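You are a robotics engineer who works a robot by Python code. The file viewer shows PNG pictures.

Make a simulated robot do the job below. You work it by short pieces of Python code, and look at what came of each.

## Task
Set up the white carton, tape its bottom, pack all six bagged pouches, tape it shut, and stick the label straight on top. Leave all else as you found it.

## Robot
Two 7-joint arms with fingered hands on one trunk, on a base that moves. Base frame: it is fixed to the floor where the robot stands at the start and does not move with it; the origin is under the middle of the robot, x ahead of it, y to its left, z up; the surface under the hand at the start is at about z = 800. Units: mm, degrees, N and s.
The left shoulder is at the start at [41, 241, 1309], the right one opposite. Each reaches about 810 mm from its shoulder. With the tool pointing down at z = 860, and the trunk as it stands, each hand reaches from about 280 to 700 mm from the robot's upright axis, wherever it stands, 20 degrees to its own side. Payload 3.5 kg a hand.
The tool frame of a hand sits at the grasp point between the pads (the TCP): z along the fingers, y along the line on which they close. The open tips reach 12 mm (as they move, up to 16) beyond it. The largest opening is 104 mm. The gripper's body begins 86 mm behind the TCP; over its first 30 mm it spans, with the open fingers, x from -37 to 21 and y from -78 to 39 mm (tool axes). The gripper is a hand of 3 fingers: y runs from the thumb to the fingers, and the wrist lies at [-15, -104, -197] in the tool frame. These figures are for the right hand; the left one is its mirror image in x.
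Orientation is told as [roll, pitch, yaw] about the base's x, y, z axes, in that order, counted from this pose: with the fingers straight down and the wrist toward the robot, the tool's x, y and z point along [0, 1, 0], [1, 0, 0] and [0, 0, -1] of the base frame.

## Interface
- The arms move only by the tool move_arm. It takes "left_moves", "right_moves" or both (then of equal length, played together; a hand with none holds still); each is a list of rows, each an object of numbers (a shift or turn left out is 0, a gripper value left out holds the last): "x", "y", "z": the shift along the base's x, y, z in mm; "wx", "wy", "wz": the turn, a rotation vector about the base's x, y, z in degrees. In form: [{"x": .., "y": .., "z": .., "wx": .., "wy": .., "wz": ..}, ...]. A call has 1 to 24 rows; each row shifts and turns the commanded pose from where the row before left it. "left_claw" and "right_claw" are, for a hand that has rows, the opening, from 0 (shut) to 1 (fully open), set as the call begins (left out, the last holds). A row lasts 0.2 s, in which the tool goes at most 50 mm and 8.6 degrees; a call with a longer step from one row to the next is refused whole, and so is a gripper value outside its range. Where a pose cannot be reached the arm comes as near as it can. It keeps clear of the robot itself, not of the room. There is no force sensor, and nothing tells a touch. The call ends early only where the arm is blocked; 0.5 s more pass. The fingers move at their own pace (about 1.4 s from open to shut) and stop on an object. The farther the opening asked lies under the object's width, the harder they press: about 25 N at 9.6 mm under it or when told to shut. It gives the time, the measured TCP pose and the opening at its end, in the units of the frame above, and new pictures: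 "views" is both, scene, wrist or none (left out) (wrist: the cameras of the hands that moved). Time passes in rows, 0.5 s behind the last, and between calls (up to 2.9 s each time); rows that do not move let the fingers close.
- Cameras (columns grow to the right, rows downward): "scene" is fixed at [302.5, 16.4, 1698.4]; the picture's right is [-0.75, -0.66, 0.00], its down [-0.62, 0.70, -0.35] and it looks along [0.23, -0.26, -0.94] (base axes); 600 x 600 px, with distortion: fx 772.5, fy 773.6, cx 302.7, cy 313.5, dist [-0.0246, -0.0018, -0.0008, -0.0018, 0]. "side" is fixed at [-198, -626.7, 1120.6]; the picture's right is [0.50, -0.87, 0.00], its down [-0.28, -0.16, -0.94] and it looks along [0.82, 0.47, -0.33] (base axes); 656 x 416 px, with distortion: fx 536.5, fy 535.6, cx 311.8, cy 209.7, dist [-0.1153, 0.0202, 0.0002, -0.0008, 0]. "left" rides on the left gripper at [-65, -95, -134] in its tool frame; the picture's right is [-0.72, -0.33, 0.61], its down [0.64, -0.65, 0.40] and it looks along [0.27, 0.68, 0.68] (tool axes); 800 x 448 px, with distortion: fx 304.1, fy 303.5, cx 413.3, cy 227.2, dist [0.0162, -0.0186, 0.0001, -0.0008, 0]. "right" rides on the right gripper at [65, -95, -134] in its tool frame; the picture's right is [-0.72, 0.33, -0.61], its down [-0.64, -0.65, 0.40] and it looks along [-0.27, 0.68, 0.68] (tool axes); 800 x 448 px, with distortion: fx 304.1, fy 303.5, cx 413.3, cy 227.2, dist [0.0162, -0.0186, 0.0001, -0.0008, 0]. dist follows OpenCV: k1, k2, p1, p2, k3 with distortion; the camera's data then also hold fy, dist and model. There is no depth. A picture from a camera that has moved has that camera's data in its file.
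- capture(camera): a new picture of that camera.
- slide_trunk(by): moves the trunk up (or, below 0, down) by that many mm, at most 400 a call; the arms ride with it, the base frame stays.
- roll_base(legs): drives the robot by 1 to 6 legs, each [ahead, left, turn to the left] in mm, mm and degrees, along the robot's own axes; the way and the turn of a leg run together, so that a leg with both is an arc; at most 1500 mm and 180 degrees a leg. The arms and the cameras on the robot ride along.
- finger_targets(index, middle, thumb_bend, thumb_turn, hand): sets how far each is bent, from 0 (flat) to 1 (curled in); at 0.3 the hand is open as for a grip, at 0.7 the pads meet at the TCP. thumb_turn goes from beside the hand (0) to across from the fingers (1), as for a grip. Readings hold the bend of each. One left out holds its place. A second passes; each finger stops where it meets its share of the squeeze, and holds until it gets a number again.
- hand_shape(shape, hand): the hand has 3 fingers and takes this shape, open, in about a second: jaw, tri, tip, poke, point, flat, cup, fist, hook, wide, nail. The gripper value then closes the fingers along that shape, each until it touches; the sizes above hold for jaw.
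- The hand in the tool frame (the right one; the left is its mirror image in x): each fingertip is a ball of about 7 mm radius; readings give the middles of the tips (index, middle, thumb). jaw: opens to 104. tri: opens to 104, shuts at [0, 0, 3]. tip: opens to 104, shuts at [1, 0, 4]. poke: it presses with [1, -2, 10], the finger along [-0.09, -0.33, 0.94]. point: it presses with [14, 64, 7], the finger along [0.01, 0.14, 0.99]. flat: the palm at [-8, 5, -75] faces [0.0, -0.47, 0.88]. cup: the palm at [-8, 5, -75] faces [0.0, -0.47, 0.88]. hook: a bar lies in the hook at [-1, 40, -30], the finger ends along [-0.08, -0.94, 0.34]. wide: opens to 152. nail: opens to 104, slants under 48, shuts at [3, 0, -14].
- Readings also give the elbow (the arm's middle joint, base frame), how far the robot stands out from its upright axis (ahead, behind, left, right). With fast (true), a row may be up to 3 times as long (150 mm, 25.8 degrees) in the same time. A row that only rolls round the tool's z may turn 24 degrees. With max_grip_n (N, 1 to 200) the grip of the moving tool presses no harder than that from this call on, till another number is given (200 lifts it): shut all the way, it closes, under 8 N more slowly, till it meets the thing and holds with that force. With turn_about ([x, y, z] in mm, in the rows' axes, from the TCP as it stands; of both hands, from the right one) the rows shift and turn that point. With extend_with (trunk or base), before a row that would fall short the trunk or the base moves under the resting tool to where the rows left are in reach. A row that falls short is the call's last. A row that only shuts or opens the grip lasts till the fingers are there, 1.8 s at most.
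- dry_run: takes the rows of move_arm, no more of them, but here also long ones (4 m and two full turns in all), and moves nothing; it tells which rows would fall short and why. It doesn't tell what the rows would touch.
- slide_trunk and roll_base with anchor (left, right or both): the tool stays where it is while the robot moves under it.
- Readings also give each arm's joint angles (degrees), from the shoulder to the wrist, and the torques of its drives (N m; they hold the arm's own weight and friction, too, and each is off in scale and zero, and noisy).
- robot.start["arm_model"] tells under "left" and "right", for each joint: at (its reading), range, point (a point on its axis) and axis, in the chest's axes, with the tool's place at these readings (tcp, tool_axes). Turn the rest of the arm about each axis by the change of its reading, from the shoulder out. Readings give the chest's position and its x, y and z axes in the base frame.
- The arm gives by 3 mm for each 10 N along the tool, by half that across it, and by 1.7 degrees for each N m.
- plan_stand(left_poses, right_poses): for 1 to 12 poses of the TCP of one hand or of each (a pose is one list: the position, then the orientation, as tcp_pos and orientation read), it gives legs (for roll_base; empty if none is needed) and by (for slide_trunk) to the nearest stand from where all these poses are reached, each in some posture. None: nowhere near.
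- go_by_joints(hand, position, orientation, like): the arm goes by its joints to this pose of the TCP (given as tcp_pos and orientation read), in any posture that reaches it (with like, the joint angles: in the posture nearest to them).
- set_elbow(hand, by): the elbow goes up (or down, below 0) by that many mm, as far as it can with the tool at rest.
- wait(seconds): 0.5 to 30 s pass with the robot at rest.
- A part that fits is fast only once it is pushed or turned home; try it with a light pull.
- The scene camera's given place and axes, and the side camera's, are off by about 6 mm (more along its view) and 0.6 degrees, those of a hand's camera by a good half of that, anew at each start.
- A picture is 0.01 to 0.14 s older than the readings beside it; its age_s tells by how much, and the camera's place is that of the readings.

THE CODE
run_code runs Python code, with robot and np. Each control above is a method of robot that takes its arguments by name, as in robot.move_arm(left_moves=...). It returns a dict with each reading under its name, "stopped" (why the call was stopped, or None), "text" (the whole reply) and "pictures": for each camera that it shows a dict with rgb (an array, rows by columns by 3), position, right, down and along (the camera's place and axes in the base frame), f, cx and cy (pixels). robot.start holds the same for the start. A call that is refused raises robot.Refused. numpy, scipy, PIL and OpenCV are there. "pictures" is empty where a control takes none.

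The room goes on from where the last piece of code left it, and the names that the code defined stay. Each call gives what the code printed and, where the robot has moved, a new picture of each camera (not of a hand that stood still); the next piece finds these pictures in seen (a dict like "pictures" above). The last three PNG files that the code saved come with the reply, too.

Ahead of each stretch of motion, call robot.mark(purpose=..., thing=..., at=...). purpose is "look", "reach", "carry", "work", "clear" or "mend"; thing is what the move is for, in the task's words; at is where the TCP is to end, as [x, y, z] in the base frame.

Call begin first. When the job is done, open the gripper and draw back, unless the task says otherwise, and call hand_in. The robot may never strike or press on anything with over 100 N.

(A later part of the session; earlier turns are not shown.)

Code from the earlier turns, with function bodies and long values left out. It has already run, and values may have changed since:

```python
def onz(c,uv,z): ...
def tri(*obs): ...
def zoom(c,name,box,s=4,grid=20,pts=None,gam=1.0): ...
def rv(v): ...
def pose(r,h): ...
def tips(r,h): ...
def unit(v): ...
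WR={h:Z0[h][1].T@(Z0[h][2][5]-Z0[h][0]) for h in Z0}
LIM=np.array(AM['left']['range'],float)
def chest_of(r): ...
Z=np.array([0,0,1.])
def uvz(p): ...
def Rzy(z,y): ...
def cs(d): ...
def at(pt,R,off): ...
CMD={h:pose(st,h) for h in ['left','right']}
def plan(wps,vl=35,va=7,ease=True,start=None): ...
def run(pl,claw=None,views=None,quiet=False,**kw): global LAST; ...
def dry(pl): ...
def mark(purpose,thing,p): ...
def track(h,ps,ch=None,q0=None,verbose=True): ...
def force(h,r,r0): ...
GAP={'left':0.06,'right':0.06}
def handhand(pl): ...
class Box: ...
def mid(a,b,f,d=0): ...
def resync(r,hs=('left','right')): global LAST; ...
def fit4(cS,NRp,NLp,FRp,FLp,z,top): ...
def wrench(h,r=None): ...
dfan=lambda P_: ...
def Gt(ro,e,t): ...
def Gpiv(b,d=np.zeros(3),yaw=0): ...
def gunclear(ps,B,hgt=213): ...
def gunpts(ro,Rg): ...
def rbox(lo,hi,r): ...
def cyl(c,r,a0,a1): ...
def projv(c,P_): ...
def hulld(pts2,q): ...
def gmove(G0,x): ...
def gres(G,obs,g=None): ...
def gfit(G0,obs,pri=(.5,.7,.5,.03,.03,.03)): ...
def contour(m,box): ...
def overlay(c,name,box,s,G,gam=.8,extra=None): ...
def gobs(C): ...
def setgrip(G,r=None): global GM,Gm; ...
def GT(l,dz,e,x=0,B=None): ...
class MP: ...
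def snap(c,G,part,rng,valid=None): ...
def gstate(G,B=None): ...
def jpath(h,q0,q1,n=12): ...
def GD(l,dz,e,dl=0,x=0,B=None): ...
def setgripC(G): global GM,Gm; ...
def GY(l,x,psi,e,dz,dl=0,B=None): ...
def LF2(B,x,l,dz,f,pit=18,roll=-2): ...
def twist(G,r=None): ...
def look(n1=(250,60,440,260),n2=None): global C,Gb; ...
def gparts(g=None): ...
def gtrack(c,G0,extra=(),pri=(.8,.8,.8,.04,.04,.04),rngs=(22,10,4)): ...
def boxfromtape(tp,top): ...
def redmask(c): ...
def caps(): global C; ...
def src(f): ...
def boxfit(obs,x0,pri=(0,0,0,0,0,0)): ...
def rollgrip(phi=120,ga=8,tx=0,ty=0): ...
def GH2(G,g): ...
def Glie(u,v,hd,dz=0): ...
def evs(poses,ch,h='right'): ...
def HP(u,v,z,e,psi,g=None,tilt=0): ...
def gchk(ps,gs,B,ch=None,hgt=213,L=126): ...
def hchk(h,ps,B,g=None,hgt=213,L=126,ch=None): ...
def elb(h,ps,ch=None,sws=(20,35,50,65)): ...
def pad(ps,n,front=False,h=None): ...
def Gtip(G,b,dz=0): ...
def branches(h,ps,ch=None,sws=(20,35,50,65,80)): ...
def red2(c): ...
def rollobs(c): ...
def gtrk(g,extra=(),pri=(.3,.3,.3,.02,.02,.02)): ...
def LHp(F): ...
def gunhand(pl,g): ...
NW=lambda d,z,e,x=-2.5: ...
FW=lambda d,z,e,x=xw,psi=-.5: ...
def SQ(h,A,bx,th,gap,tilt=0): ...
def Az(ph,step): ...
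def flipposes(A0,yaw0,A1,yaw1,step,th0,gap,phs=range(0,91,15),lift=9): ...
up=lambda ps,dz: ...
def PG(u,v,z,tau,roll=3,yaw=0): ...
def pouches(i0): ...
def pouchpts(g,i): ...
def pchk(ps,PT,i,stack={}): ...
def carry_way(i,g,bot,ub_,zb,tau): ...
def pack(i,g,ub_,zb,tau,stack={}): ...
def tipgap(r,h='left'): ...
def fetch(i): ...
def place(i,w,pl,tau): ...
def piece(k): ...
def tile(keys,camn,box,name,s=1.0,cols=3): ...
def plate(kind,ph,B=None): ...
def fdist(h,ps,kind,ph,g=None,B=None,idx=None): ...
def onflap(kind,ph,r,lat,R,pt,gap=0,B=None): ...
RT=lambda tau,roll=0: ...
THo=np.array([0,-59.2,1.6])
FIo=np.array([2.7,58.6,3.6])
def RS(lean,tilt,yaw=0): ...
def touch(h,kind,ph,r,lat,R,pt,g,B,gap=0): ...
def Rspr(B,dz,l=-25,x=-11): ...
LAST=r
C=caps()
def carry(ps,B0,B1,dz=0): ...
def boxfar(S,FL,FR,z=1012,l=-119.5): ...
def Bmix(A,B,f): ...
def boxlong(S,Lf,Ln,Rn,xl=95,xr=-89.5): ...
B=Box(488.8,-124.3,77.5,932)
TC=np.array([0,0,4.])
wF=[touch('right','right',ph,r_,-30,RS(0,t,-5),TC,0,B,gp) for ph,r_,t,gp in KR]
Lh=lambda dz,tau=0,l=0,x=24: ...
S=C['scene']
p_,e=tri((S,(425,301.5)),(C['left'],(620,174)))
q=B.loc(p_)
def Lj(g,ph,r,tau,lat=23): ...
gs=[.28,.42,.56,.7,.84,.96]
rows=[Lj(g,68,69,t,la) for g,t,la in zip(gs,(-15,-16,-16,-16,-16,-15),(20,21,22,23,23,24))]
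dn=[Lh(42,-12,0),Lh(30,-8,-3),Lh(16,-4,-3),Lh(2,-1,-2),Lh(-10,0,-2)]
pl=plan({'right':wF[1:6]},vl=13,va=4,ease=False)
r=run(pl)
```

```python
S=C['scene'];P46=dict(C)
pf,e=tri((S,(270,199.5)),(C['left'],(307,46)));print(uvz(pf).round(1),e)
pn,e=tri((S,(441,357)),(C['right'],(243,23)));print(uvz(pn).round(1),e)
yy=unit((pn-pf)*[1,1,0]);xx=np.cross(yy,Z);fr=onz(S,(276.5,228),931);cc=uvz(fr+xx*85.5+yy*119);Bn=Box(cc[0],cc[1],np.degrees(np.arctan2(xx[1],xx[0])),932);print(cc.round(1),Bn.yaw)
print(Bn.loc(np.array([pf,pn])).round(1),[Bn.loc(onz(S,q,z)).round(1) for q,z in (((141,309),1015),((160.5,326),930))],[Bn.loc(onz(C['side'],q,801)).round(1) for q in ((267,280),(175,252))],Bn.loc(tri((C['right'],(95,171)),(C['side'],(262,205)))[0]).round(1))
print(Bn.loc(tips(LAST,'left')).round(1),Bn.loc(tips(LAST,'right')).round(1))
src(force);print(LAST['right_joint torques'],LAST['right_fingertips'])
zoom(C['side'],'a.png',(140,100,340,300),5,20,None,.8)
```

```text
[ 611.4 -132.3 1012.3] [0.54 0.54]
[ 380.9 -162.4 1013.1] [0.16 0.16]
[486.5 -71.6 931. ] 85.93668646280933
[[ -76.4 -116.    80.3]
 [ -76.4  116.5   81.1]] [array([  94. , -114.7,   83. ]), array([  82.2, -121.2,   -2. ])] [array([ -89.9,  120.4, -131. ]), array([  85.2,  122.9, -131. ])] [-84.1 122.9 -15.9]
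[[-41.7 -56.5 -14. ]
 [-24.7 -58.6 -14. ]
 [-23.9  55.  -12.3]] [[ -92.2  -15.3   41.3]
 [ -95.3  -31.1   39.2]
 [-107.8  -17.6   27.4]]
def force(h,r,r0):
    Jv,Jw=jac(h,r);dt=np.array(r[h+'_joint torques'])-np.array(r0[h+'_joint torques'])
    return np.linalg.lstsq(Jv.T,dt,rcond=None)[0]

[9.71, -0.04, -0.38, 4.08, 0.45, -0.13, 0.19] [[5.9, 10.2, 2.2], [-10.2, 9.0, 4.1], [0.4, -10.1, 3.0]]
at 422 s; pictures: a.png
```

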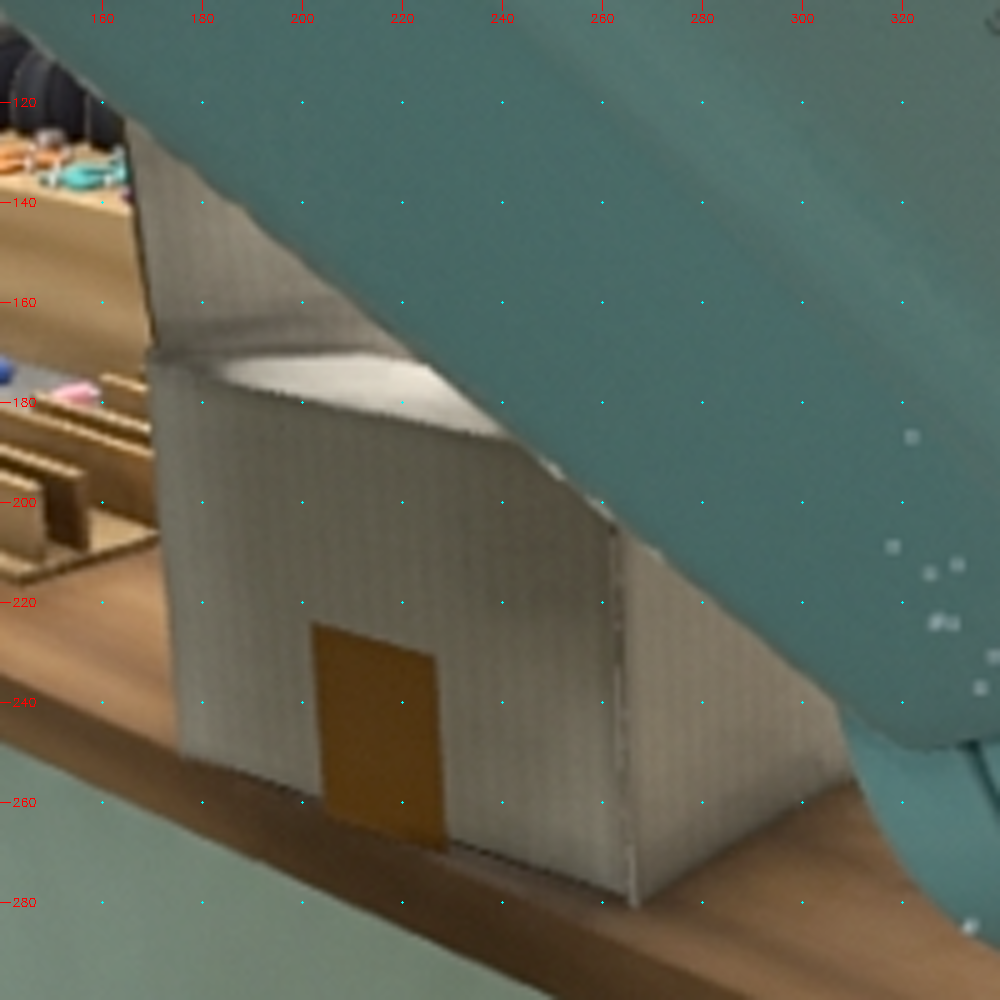

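```python
B=Bn;yw=B.yaw-78.5;ch=chest_of(LAST);GV=np.array([0,-.3,8.5])
def Redge(ph,pre,tilt,l=-62,B_=None,dx=0):
    B_=B_ or B;c,s=cs(ph);return at(B_.P(-85.5+(84.5-pre)*s+dx,l,-1.5+(84.5-pre)*c),RS(0,tilt,B_.yaw-78.5),GV)
L0=CMD['left']
def Llean(lam,dx=0,dz=0):
    pt=L0[0]+L0[1]@np.array([2,0,4.]);return at(pt+B.x*dx+Z*dz,rv(B.y*lam)@L0[1],(2,0,4))
print(B.loc(Llean(20)[0]+Llean(20)[1]@WR['left']).round(),B.loc(L0[0]+L0[1]@WR['left']).round())
GAP.update(left=1,right=0)
for lam in (15,22,30):
    Lq=Llean(lam);print(lam,evs([Lq],ch,'left'),fdist('left',Lq,'left',-6,1,B),[fdist('left',Lq,'right',a,1,B) for a in (6,20,35,45)])
    for l in (-40,-62,-80):
        w=[Redge(2,-14,26,l),Redge(2,0,26,l),Redge(20,0,28,l),Redge(35,0,32,l)];print('   ',l,evs(w,ch),end=' ');handhand({'left':[Lq]*4,'right':w})
```

```text
[ 65. 101. 167.] [ -3. 101. 187.]
15 (41, [41]) (30, 15) [(34, 17), (24, 7), (3, 7), (-9, 7)]
    -40 (39, [43, 42, 42, 39]) hand-hand [51, 43, 19, 0]
    -62 (22, [26, 25, 24, 22]) hand-hand [51, 44, 20, 2]
    -80 (8, [11, 10, 10, 8]) hand-hand [56, 49, 28, 15]
22 (39, [39]) (12, 15) [(36, 0), (30, 5), (11, 7), (-2, 7)]
    -40 (39, [43, 42, 42, 39]) hand-hand [58, 51, 27, 6]
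    -62 (22, [26, 25, 24, 22]) hand-hand [59, 52, 28, 8]
    -80 (8, [11, 10, 10, 8]) hand-hand [63, 57, 35, 19]
30 (38, [38]) (-8, 15) [(37, 0), (35, 0), (20, 5), (8, 5)]
    -40 (39, [43, 42, 42, 39]) hand-hand [68, 62, 37, 15]
    -62 (22, [26, 25, 24, 22]) hand-hand [68, 62, 37, 16]
    -80 (8, [11, 10, 10, 8]) hand-hand [72, 62, 42, 25]
at 422 s; pictures: none, as the robot has not moved
```

```python
resync(LAST,('right',));R_=CMD['right'];pre=Redge(2,-13,26,-42)
wR=[(R_[0]-B.x*12+Z*10,R_[1]),(B.P(-106,-36,88),mid(R_,pre,.65)[1]),pre]
pl=plan({'right':wR},vl=17,va=4,ease=False);n=len(pl['right']);Lq=Llean(19,4,1);pl['left']=[mid(L0,Lq,(i+1)/n) for i in range(n)]
print(n,[fdist('right',p,'right',3,0,B)[0] for p in pl['right']]);handhand(pl)
mark('mend','right long top flap: take it by its top edge',pre[0]);r=run(pl,claw={'right':0},max_grip_n=200);print(r['right_fingertips'],B.loc(tips(r,'right')).round(1),B.loc(tips(r,'left')).round(1))
caps();zoom(C['scene'],'a.png',(130,160,490,460),3,20,None,.8)
```

```text
6 [11, 10, 10, 8, 7, 7]
hand-hand [51, 55, 57, 61, 61, 57]
right uvz [ 537.29 -149.48 1032.2 ] xyz [ 496.7 -253.6 1032.2] err [-1.61  1.84 -3.51] [-0.49  0.13 -0.09] gap 0.0 q [67, 15, -26, 63, 92, -89, -61]
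left uvz [489.21 -94.77 925.3 ] xyz [ 460.5 -190.4  925.3] err [-1.24  0.46  1.87] [-0.01 -0.01 -0.35] gap 90.3 q [93, 25, -104, 105, 40, -56, 101]
[[4.8, 4.4, 4.1], [-10.5, 2.9, 3.0], [-1.1, -0.6, 1.4]] [[-78.1 -35.5  98.4]
 [-79.9 -50.8  98.7]
 [-83.8 -41.4  98.7]] [[-36.8 -57.2  -5.8]
 [-20.7 -59.5 -11.3]
 [-19.5  54.8  -8.8]]
at 425 s; pictures: scene, right, left, side, a.png
```

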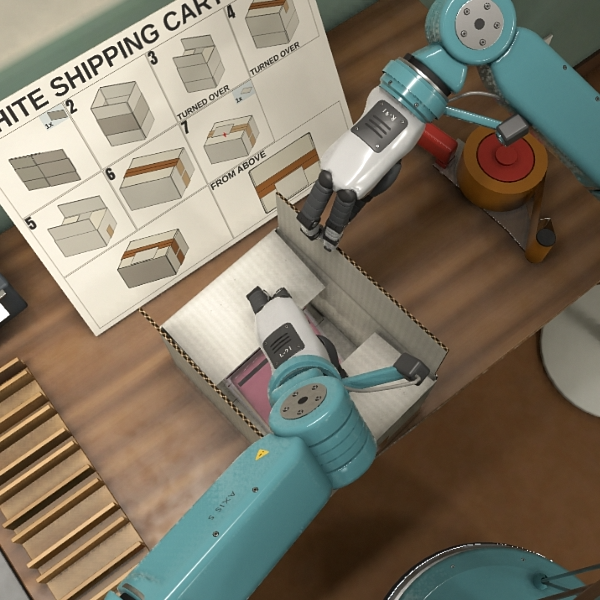

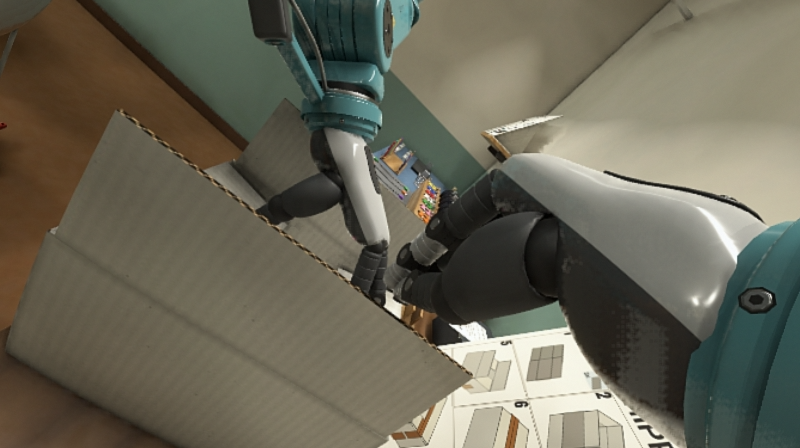

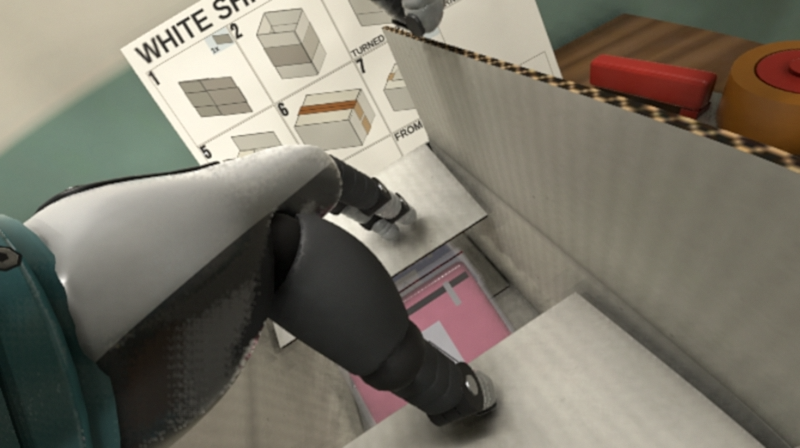

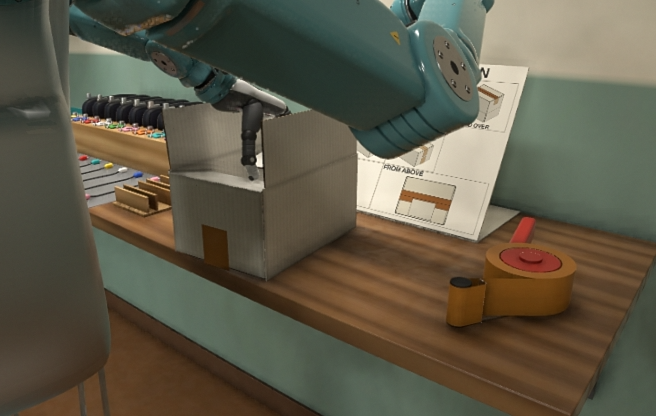

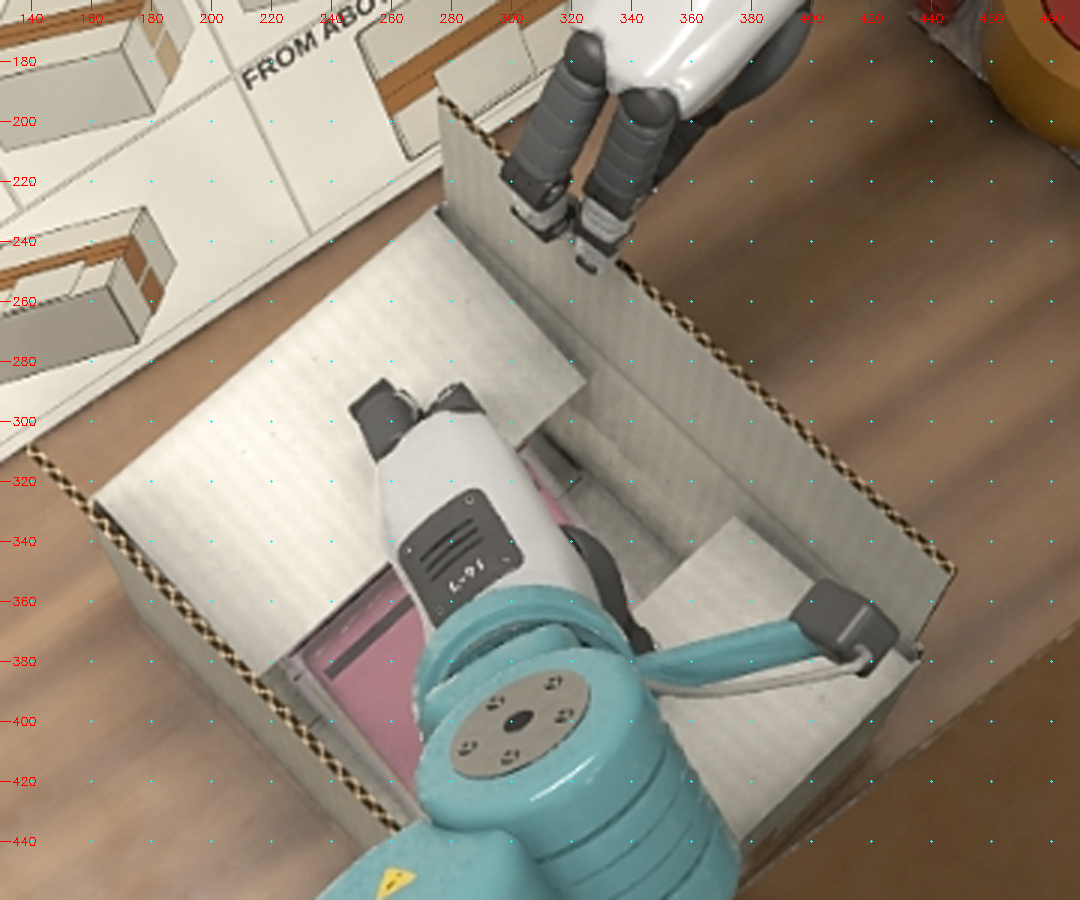

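```python
S=C['scene']
pf,e=tri((S,(276,192)),(C['left'],(385,28)),(C['right'],(472,375)));print(B.loc(pf).round(1),e)
pn,e=tri((S,(447.5,350)),(C['right'],(119,111)));print(B.loc(pn).round(1),e)
print([B.loc(onz(S,q,z)).round(1) for q,z in (((276,228.5),931),((436,378),931),((139,308.5),1015),((160.5,326),930))],B.loc(tri((S,(436,378)),(C['right'],(52,231)))[0]).round(1))
print(evs([CMD['right']],chest_of(LAST)),LIM['right'] if isinstance(LIM,dict) else LIM,uvz(np.array(LAST['right_elbow'])),dfan(np.array(LAST['right_elbow'])),chest_of(LAST)[0])
elb('right',[CMD['right'],Redge(35,4,32,-42),touch('right','right',90,51,-30,RS(0,38,yw-4),TC,0,B,0)])
zoom(C['right'],'a.png',(320,220,480,380),6,20,None,.7)
```

```text
[ -86.2 -117.3   80. ] [0.64 0.35 0.74]
[-86.5 116.5  80.5] [0.67 0.67]
[array([ -84.7, -118.9,   -1. ]), array([-85.2, 121.1,  -1. ]), array([  95.1, -116.4,   83. ]), array([  82.2, -121.2,   -2. ])] [-87.  121.1  -5.9]
(42, [42]) [[ -66.  170.]
 [ -23.  147.]
 [-147.  147.]
 [   2.  144.]
 [-164.  164.]
 [-115.  115.]
 [-172.  172.]] [ 328.95 -410.05 1071.9 ] 232.45730259003355 [ -13.3 -131.9 1202.1]
   [([325, -391, 1065], 249, 20), ([328, -420, 1080], 224, 28), ([331, -444, 1102], 207, 36), ([335, -461, 1130], 200, 43)]
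   [([314, -375, 1044], 262, 27), ([320, -402, 1058], 237, 35), ([327, -425, 1079], 219, 42), ([333, -441, 1105], 210, 46)]
   [([282, -384, 1000], 252, 31), ([291, -414, 1015], 223, 38), ([301, -437, 1037], 201, 44), ([312, -454, 1064], 188, 48)]
at 425 s; pictures: a.png
```

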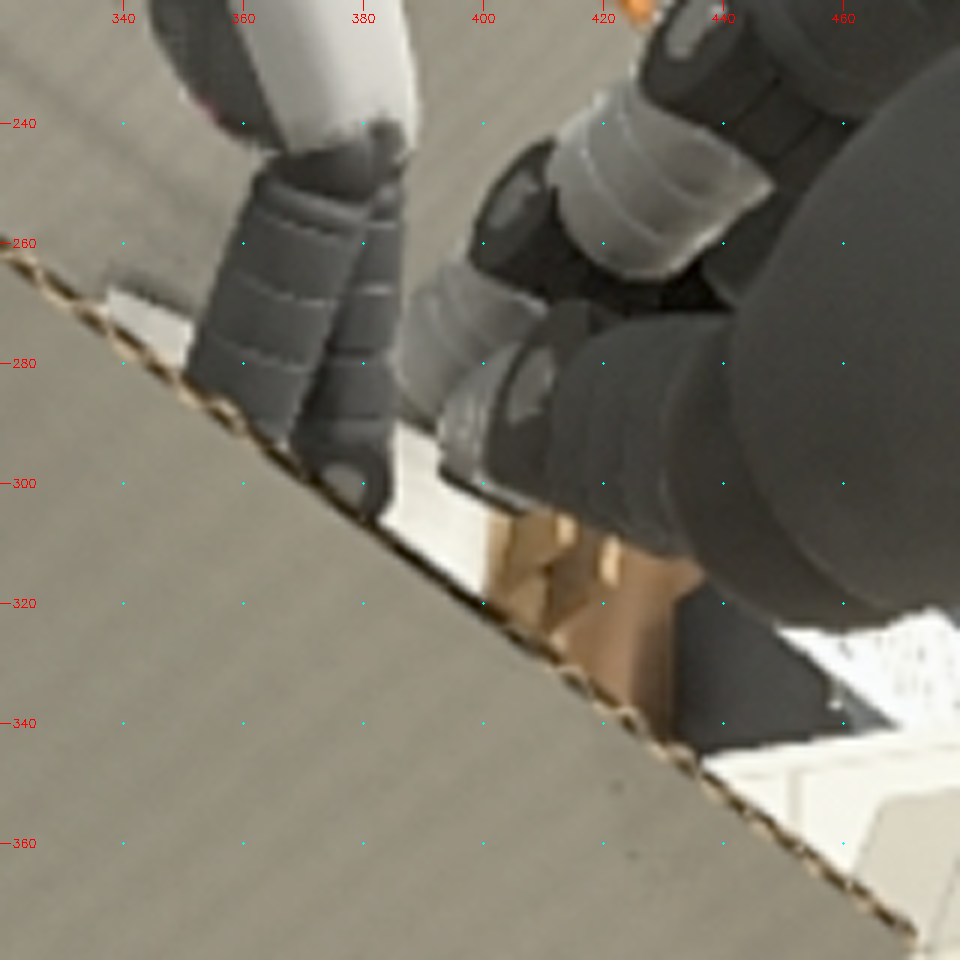

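```python
GV=np.array([0,.4,5.2])
def Redge(ph,pre,tilt,l=-42,B_=None,dx=0):
    B_=B_ or B;c,s=cs(ph);return at(B_.P(-85.5+(82.2-pre)*s+dx,l,-1.5+(82.2-pre)*c),RS(0,tilt,B_.yaw-78.5),GV)
wR=[Redge(-.5,-17,31,dx=-2),Redge(-.5,-13,36,dx=-2.5),Redge(-.5,-9,38,dx=-2.5),Redge(-.5,-4,38,dx=-1.5),Redge(0,1,38),Redge(2,5,38),Redge(7,6,38),Redge(14,6,38),Redge(22,6,38),Redge(30,5.5,38)]
pl={'right':wR};Lq2=Llean(22,12,3);pl['left']=[CMD['left']]*6+[mid(CMD['left'],Lq2,f) for f in (.25,.5,.75,1)];handhand(pl);print(evs(wR,ch),fdist('left',Lq2,'left',-6,1,B),fdist('left',Lq2,'right',30,1,B))
mark('work','right long top flap of the white carton',wR[-1][0]);r=run(pl,claw={'right':.014});print(r['right_fingertips'],B.loc(tips(r,'right')).round(1),B.loc(tips(r,'left')).round(1),wrench('right'))
caps();zoom(C['scene'],'a.png',(130,160,490,460),3,20,None,.8)
```

```text
hand-hand [62, 60, 59, 56, 52, 48, 44, 38, 30, 22]
(34, [39, 37, 35, 34, 34, 34, 34, 34, 34, 34]) (5, 15) (29, 7)
right uvz [ 533.68 -114.19 1007.2 ] xyz [ 500.2 -218.3 1007.2] err [-0.58  2.34  6.42] [ 0.29 -0.18 -0.06] gap 0.0 q [60, 10, -21, 59, 97, -84, -71]
left uvz [488.26 -86.08 927.1 ] xyz [ 461.3 -181.7  927.1] err [-1.02  0.95  1.65] [-0.08 -0.28 -0.27] gap 90.6 q [92, 28, -103, 107, 38, -54, 102]
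[[7.3, 5.3, 4.8], [-11.9, 6.7, 5.2], [-2.4, 4.7, 0.2]] [[-41.2 -34.   74.7]
 [-39.9 -53.2  75.3]
 [-44.6 -43.7  78. ]] [[-27.9 -57.4  -3. ]
 [-12.2 -59.7  -9.4]
 [-11.5  53.9  -7.9]] (array([-3.3, 23. , 33.3]), array([ 0.17, -0.1 , -0.04]))
at 429 s; pictures: scene, right, left, side, a.png
```

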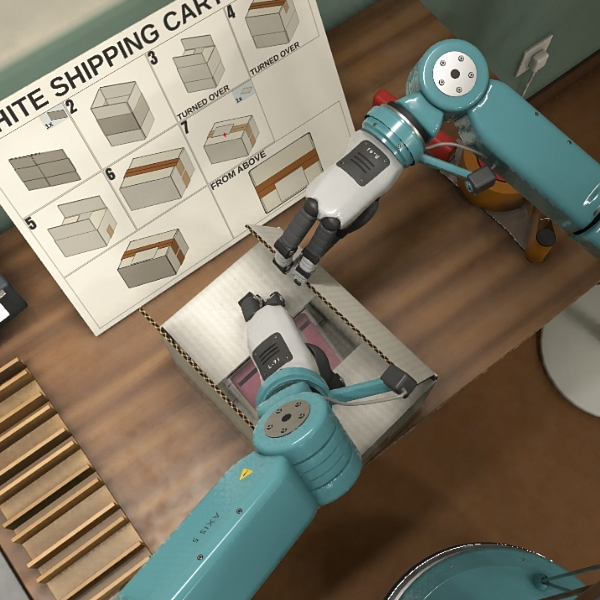

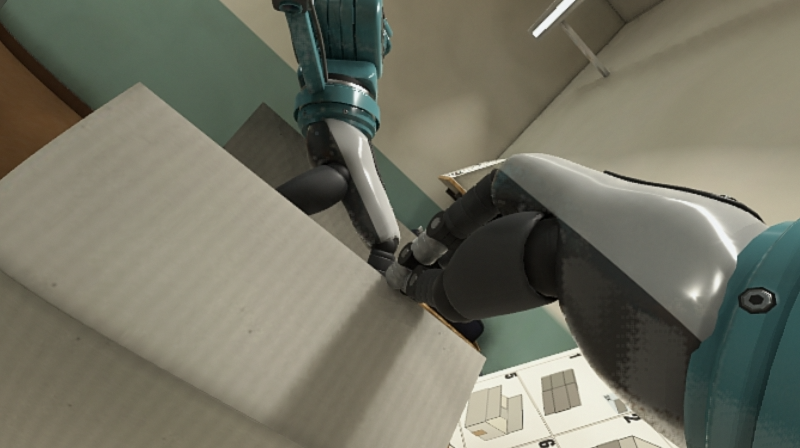

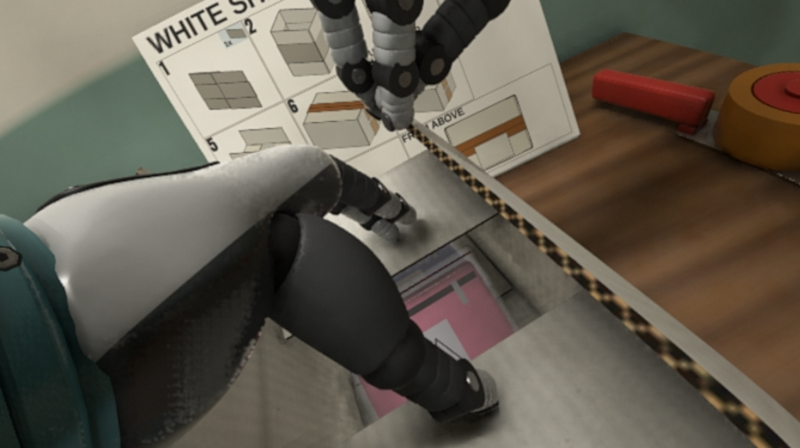

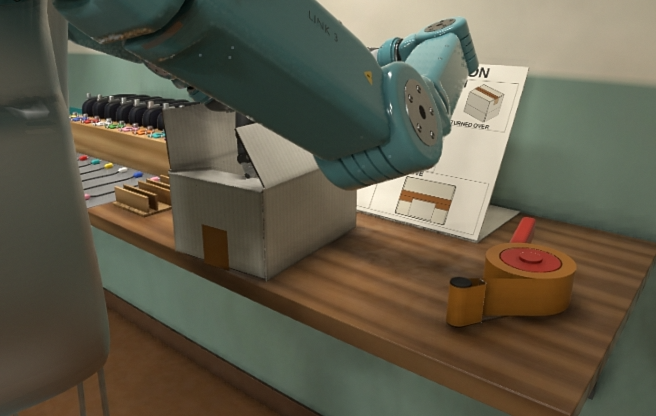

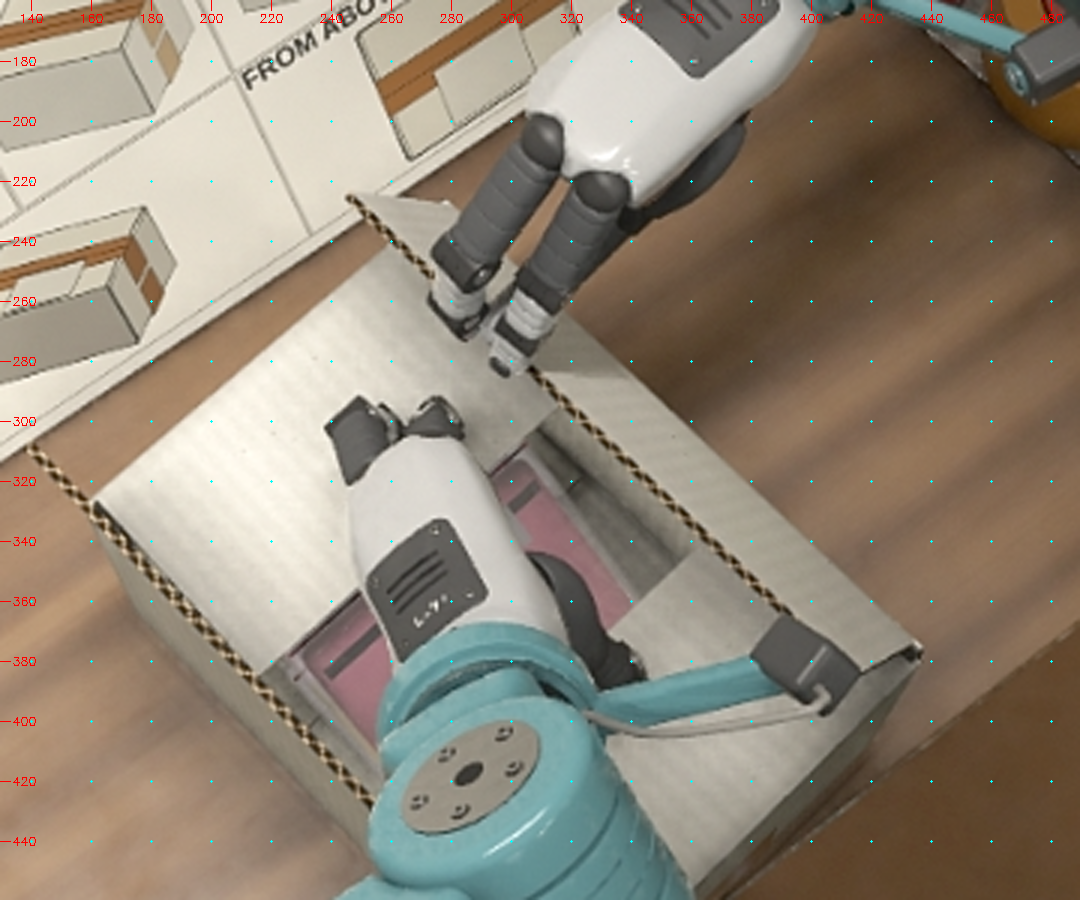

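```python
S=C['scene']
pf,e=tri((S,(245,225.5)),(C['right'],(486,358)));q=B.loc(pf);print(q.round(1),e,np.degrees(np.arctan2(q[0]+85.5,q[2]+1.5)),np.hypot(q[0]+85.5,q[2]+1.5))
pn,e=tri((C['side'],(237,127)),(C['right'],(141,81)));q=B.loc(pn);print(q.round(1),e,np.degrees(np.arctan2(q[0]+85.5,q[2]+1.5)))
t=B.loc(tips(LAST,'right'));print(np.degrees(np.arctan2(t[:,0]+85.5,t[:,2]+1.5)),np.hypot(t[:,0]+85.5,t[:,2]+1.5))
zoom(C['left'],'a.png',(330,40,490,180),6,20,None,.7);zoom(C['right'],'b.png',(340,220,500,360),6,20,None,.7)
```

```text
[ -42.3 -118.    67.1] [0.67 0.67] 32.21404740051702 81.04729242862332
[-46.8 116.5  70.1] [0.15 0.15] 28.379031473671134
[30.15 30.69 27.25] [88.12 89.32 89.39]
at 429 s; pictures: a.png, b.png
```

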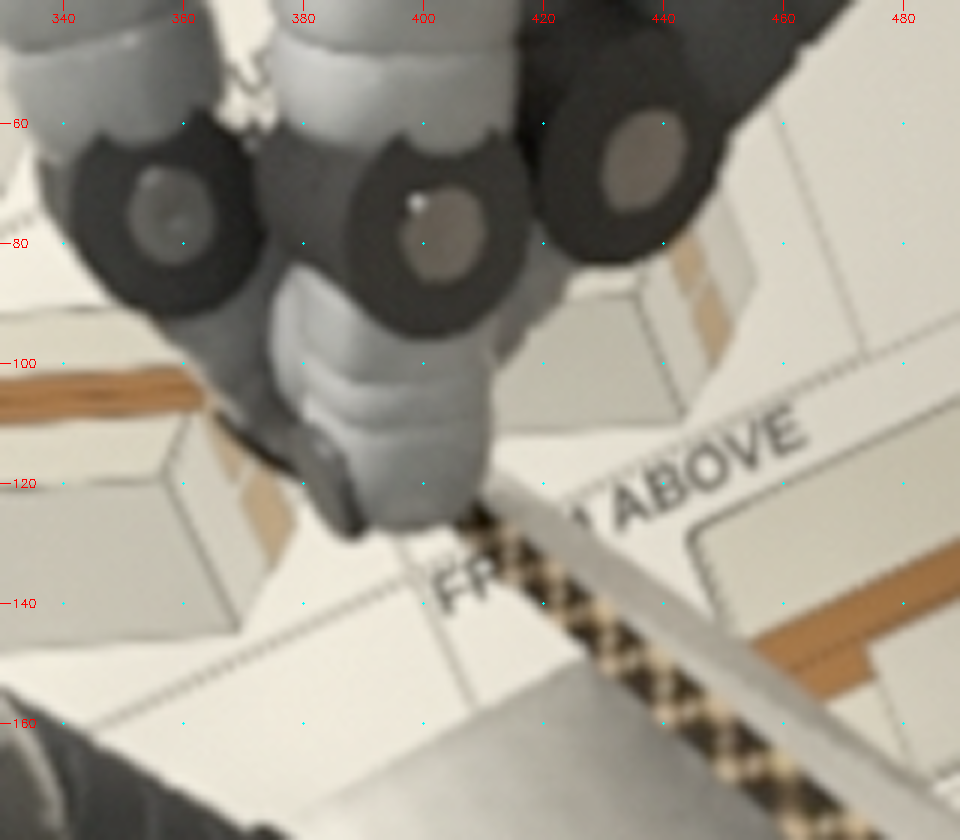

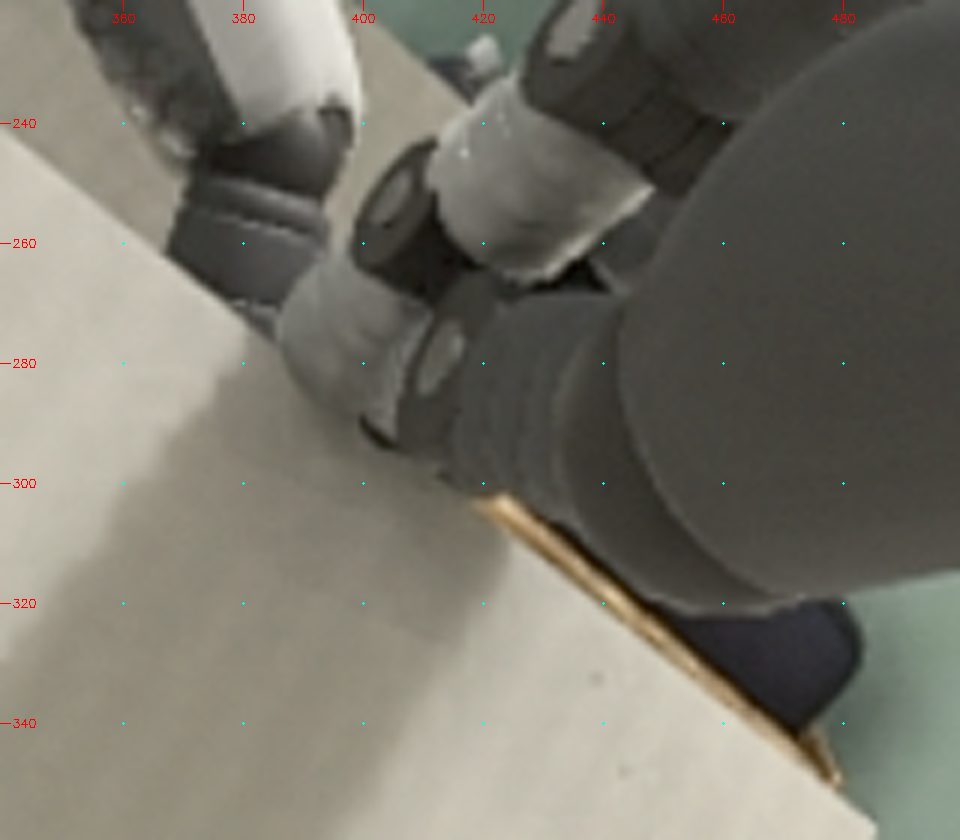

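```python
RR=CMD['right'][1];FB=np.array([-2.3,6,5.]);L_=CMD['left']
def Rball(ph,dx,dz,l=-43.5,R=None,B_=None):
    B_=B_ or B;c,s=cs(ph);return at(B_.P(-85.5+82*s+2.8+dx,l,-1.5+82*c+6.2+dz),RR if R is None else R,FB)
print(B.loc(CMD['right'][0]),B.loc(Rball(31,-2.3,-6.4)[0]))
def RLx(B_,lean=0,tilt=0,yaw=0):
    """left hand down, fingers to the right; lean>0 puts the wrist to the left, tilt>0 toward the robot"""
    return rv(Z*yaw)@rv(B_.y*lean)@rv(-B_.x*tilt)@Rzy(-Z,-B_.x)
THh=np.array([0,-29,2.8])
for yaw in (0,15,30):
  for lean0 in (0,10):
    w=[onflap('left',ph,r_,25,RLx(B,le,0,yaw),THh,gp,B) for ph,r_,le,gp in ((-6,66,lean0,8),(20,64,lean0,0),(45,61,lean0*.6,0),(70,58,lean0*.3,0),(90,57,0,0))]
    print(yaw,lean0,evs(w,ch,'left'),[fdist('left',p,'left',ph,.4,B,idx=range(12,19))[0] for p,ph in zip(w,(-6,20,45,70,90))],[fdist('left',p,'left',ph,.4,B,idx=[0,1,3,4,5,6])[0] for p,ph in zip(w,(-6,20,45,70,90))],end=' ');GAP.update(left=.4,right=0);handhand({'left':w,'right':[Rball(90,-40,2,-50)]*5})
```

```text
[-50.67 -42.    68.78] [-50.57 -41.2   68.83]
0 0 (49, [51, 53, 53, 51, 49]) [10, 12, 19, 23, 22] [30, 35, 26, 20, 21] hand-hand [79, 53, 38, 32, 32]
0 10 (49, [50, 51, 53, 52, 49]) [14, 15, 21, 23, 22] [30, 32, 24, 20, 21] hand-hand [87, 59, 40, 33, 32]
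15 0 (45, [45, 47, 49, 50, 52]) [10, 11, 19, 23, 22] [25, 31, 22, 15, 17] hand-hand [75, 46, 26, 13, 12]
15 10 (42, [42, 43, 46, 49, 52]) [13, 15, 20, 23, 22] [26, 27, 20, 15, 17] hand-hand [85, 54, 30, 16, 12]
30 0 (40, [40, 42, 44, 45, 46]) [9, 11, 19, 22, 22] [17, 23, 14, 7, 9] hand-hand [75, 47, 23, 2, -2]
30 10 (35, [35, 36, 40, 43, 46]) [12, 14, 20, 22, 22] [17, 19, 12, 7, 9] hand-hand [85, 55, 27, 6, -2]
at 429 s; pictures: none, as the robot has not moved
```

```python
Lpre=onflap('left',-6,66,30,RLx(B,8,0,5),THh,9,B);zL=-L_[1][:,2]
wL=[(L_[0]+zL*40,L_[1]),(B.P(22,0,82),mid(L_,Lpre,.1)[1]),(B.P(45,10,112),mid(L_,Lpre,.35)[1]),(B.P(62,20,118),mid(L_,Lpre,.66)[1])]
pl=plan({'left':wL},vl=26,va=8.2,ease=False);n=len(pl['left'])
KR=[(31,-2.3,-6.4),(31,-2.3,-6.2),(36,-2.5,-5.5),(44,-3,-4.5),(54,-5,-3.5),(65,-8,-3),(76,-11,-2.5),(85,-14,-2),(89,-15,-1.5)]
pl['right']=pad([Rball(*k,l=-44.3) for k in KR],n,True,'right') if n>=9 else None;print(n)
gs=np.clip(1-np.arange(1,n+1)*.13,.4,1)
print([fdist('left',p,'left',-6,g,B) for p,g in zip(pl['left'],gs)]);print([fdist('left',p,'right',k[0],g,B)[0] for p,g,k in zip(pl['left'],gs,[KR[0]]*(n-9)+KR)]);GAP.update(left=.8);handhand(pl);track('left',pl['left']);print(evs(pl['right'],ch));d=dry(pl)
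```

```text
10
[(18, 15), (36, 15), (49, 13), (44, 12), (40, 12), (34, 2), (28, 2), (23, 2), (20, 2), (18, 2)]
[25, 28, 32, 37, 48, 63, 78, 95, 109, 116]
hand-hand [20, 22, 24, 22, 18, 16, 27, 41, 53, 61]
left [(100, 35, 3), (100, 33, 3), (100, 32, 6), (100, 31, 6), (100, 31, 11), (100, 31, 12), (100, 32, 13), (100, 33, 14), (100, 35, 15), (95, 37, 13)] [105.  46. -96. 106. 101. -41.   4.]
(20, [34, 34, 34, 33, 32, 30, 28, 25, 22, 20])
every row is in reach
left fingertips at the last pose, as now bent (base frame): [[469.0, -158.0, 1058.0], [484.0, -150.0, 1055.0], [421.0, -57.0, 1039.0]]
right fingertips at the last pose, as now bent (base frame): [[496.0, -186.0, 933.0], [515.0, -186.0, 935.0], [505.0, -186.0, 940.0]]
at 432 s; pictures: scene, side
```

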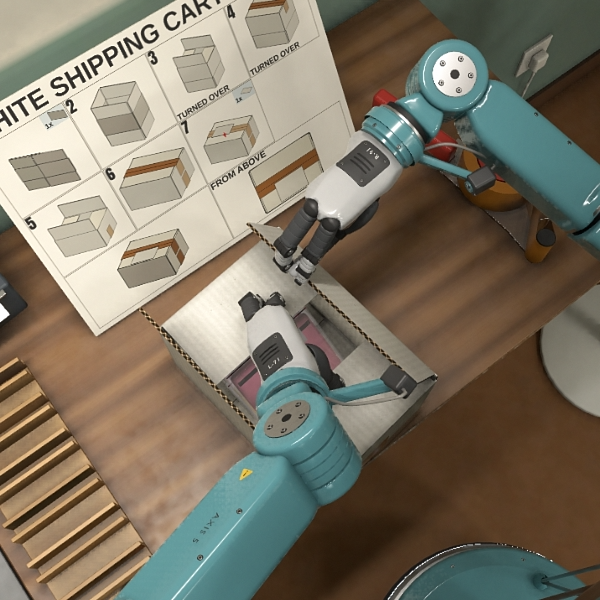

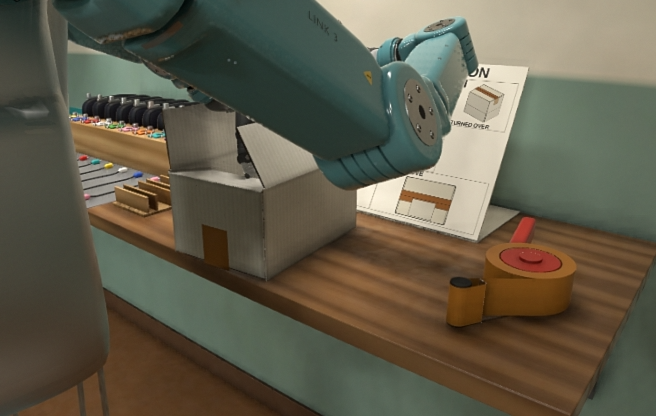

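```python
mark('work','right long top flap of the white carton',pl['right'][-1][0]);r=run(pl,claw={'left':.4});print(r['right_fingertips'],B.loc(tips(r,'right')).round(1),wrench('right'))
caps();zoom(C['scene'],'a.png',(130,160,490,480),3,20,None,.8)
```

```text
left uvz [ 458.54  -11.21 1049.3 ] xyz [ 447.1 -102.4 1049.3] err [ 0.18  1.46 -0.7 ] [-0.21 -0.11 -0.25] gap 40.8 q [108, 47, -99, 106, 103, -39, 2]
right uvz [530.91 -88.02 936.8 ] xyz [ 502.7 -192.1  936.8] err [-0.    1.46 -0.08] [-0.29  0.18 -0.01] gap 0.0 q [58, 6, -24, 49, 96, -80, -82]
[[7.7, 0.1, 3.1], [-10.9, 4.3, 4.4], [0.0, 9.1, -1.8]] [[-20.1 -34.2   2.4]
 [-16.  -52.8   3.9]
 [-16.  -41.9  11.8]] (array([-0.2,  7.8,  2. ]), array([-0.17,  0.11, -0.01]))
at 436 s; pictures: scene, right, left, side, a.png
```

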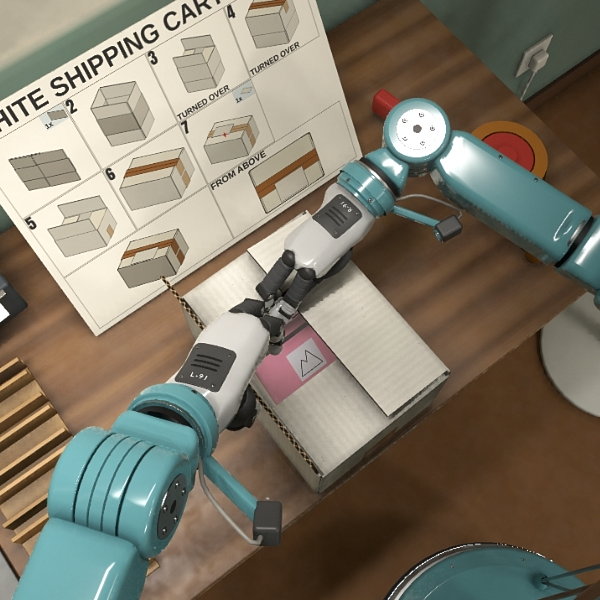

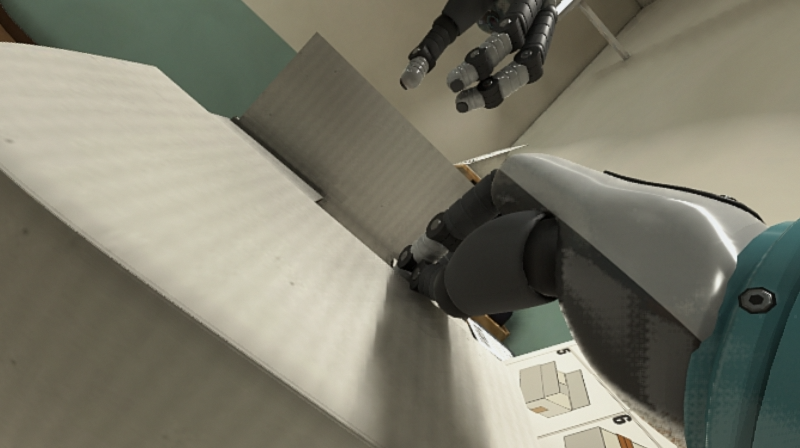

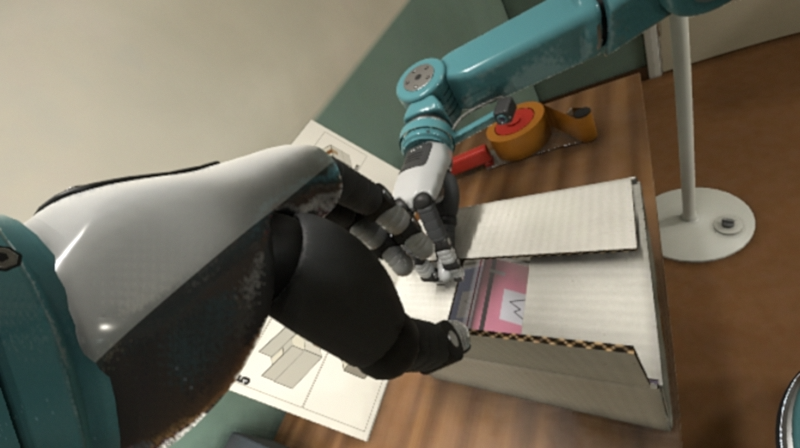

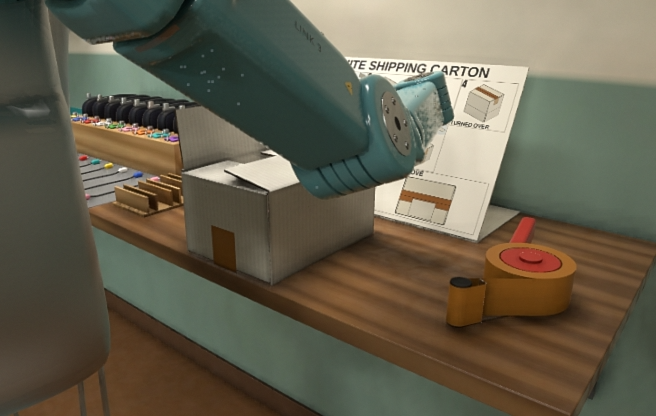

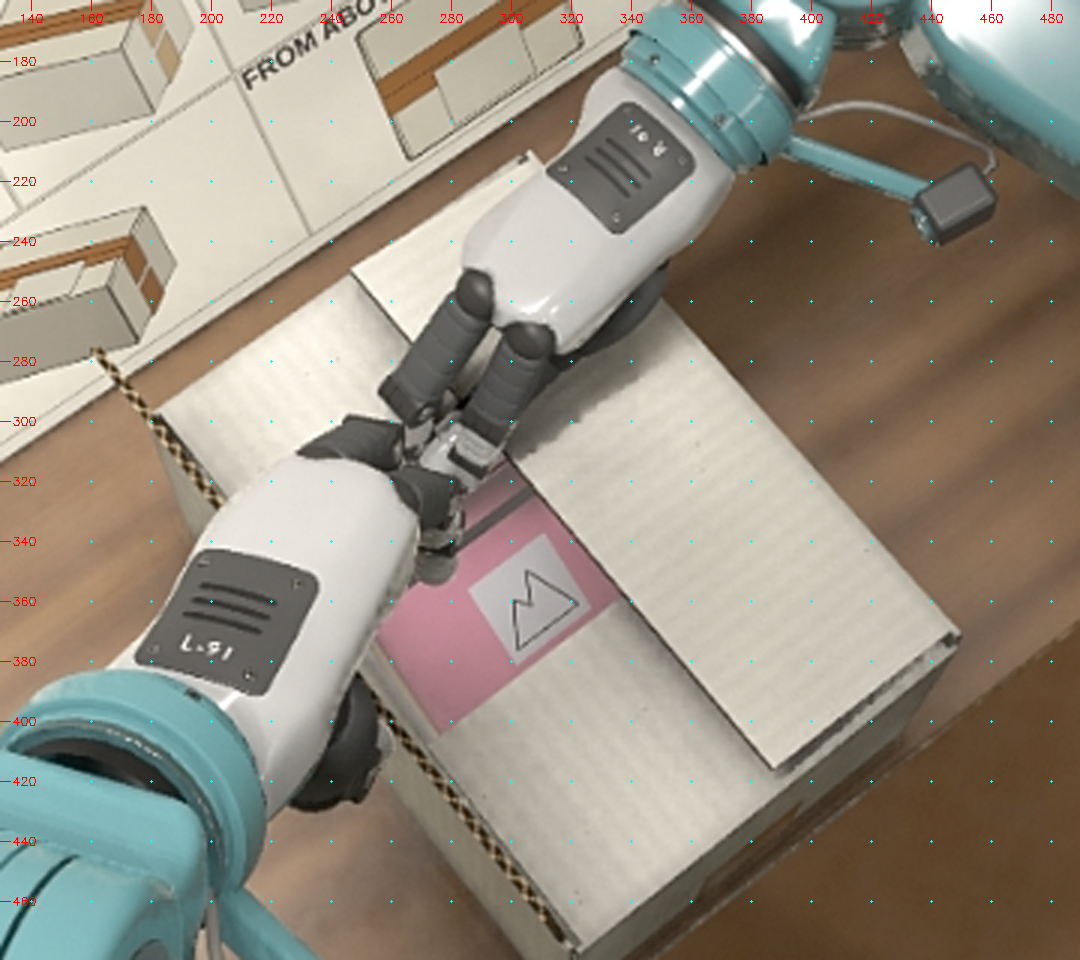

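```python
S=C['scene'];P47=dict(C)
Bn=fit4(S,(448,372.5),(321.5,478),(305.5,210.5),(181,297.5),929,932)
for a,b in (((387.5,415.5),(637,248.5)),((317,472),(634,349.5))):
    p_,e=tri((S,a),(C['left'],b));print(Bn.loc(p_).round(1),e)
print(Bn.loc(onz(S,(246.5,250.5),941)).round(1),Bn.loc(onz(S,(161.5,276),1012)).round(1))
print(Bn.loc(tips(LAST,'right')).round(1),Bn.loc(pose(LAST,'right')[0]),LAST['right_bend'])
zoom(C['left'],'a.png',(390,150,510,310),6,20,None,.7);zoom(C['right'],'b.png',(350,200,510,340),6,20,None,.6)
```

```text
[491.8 -97.8 929. ] 79.7 [[ -85.9  119.    -3. ]
 [  85.9  122.6   -3. ]
 [ -85.4 -121.1   -3. ]
 [  85.4 -120.6   -3. ]]
[ -3.4 115.9  10.6] [0.35 0.35]
[ 95.8 120.6  84.3] [3.79 3.79]
[  -0.6 -117.1    9. ] [  97.3 -116.6   80. ]
[[ 10.1 -31.4   2.4]
 [ 16.2 -49.5   3.9]
 [ 15.1 -38.7  11.8]] [  9.  -39.3   4.8] [0.72, 0.71, 0.7, 1.0]
at 436 s; pictures: a.png, b.png
```

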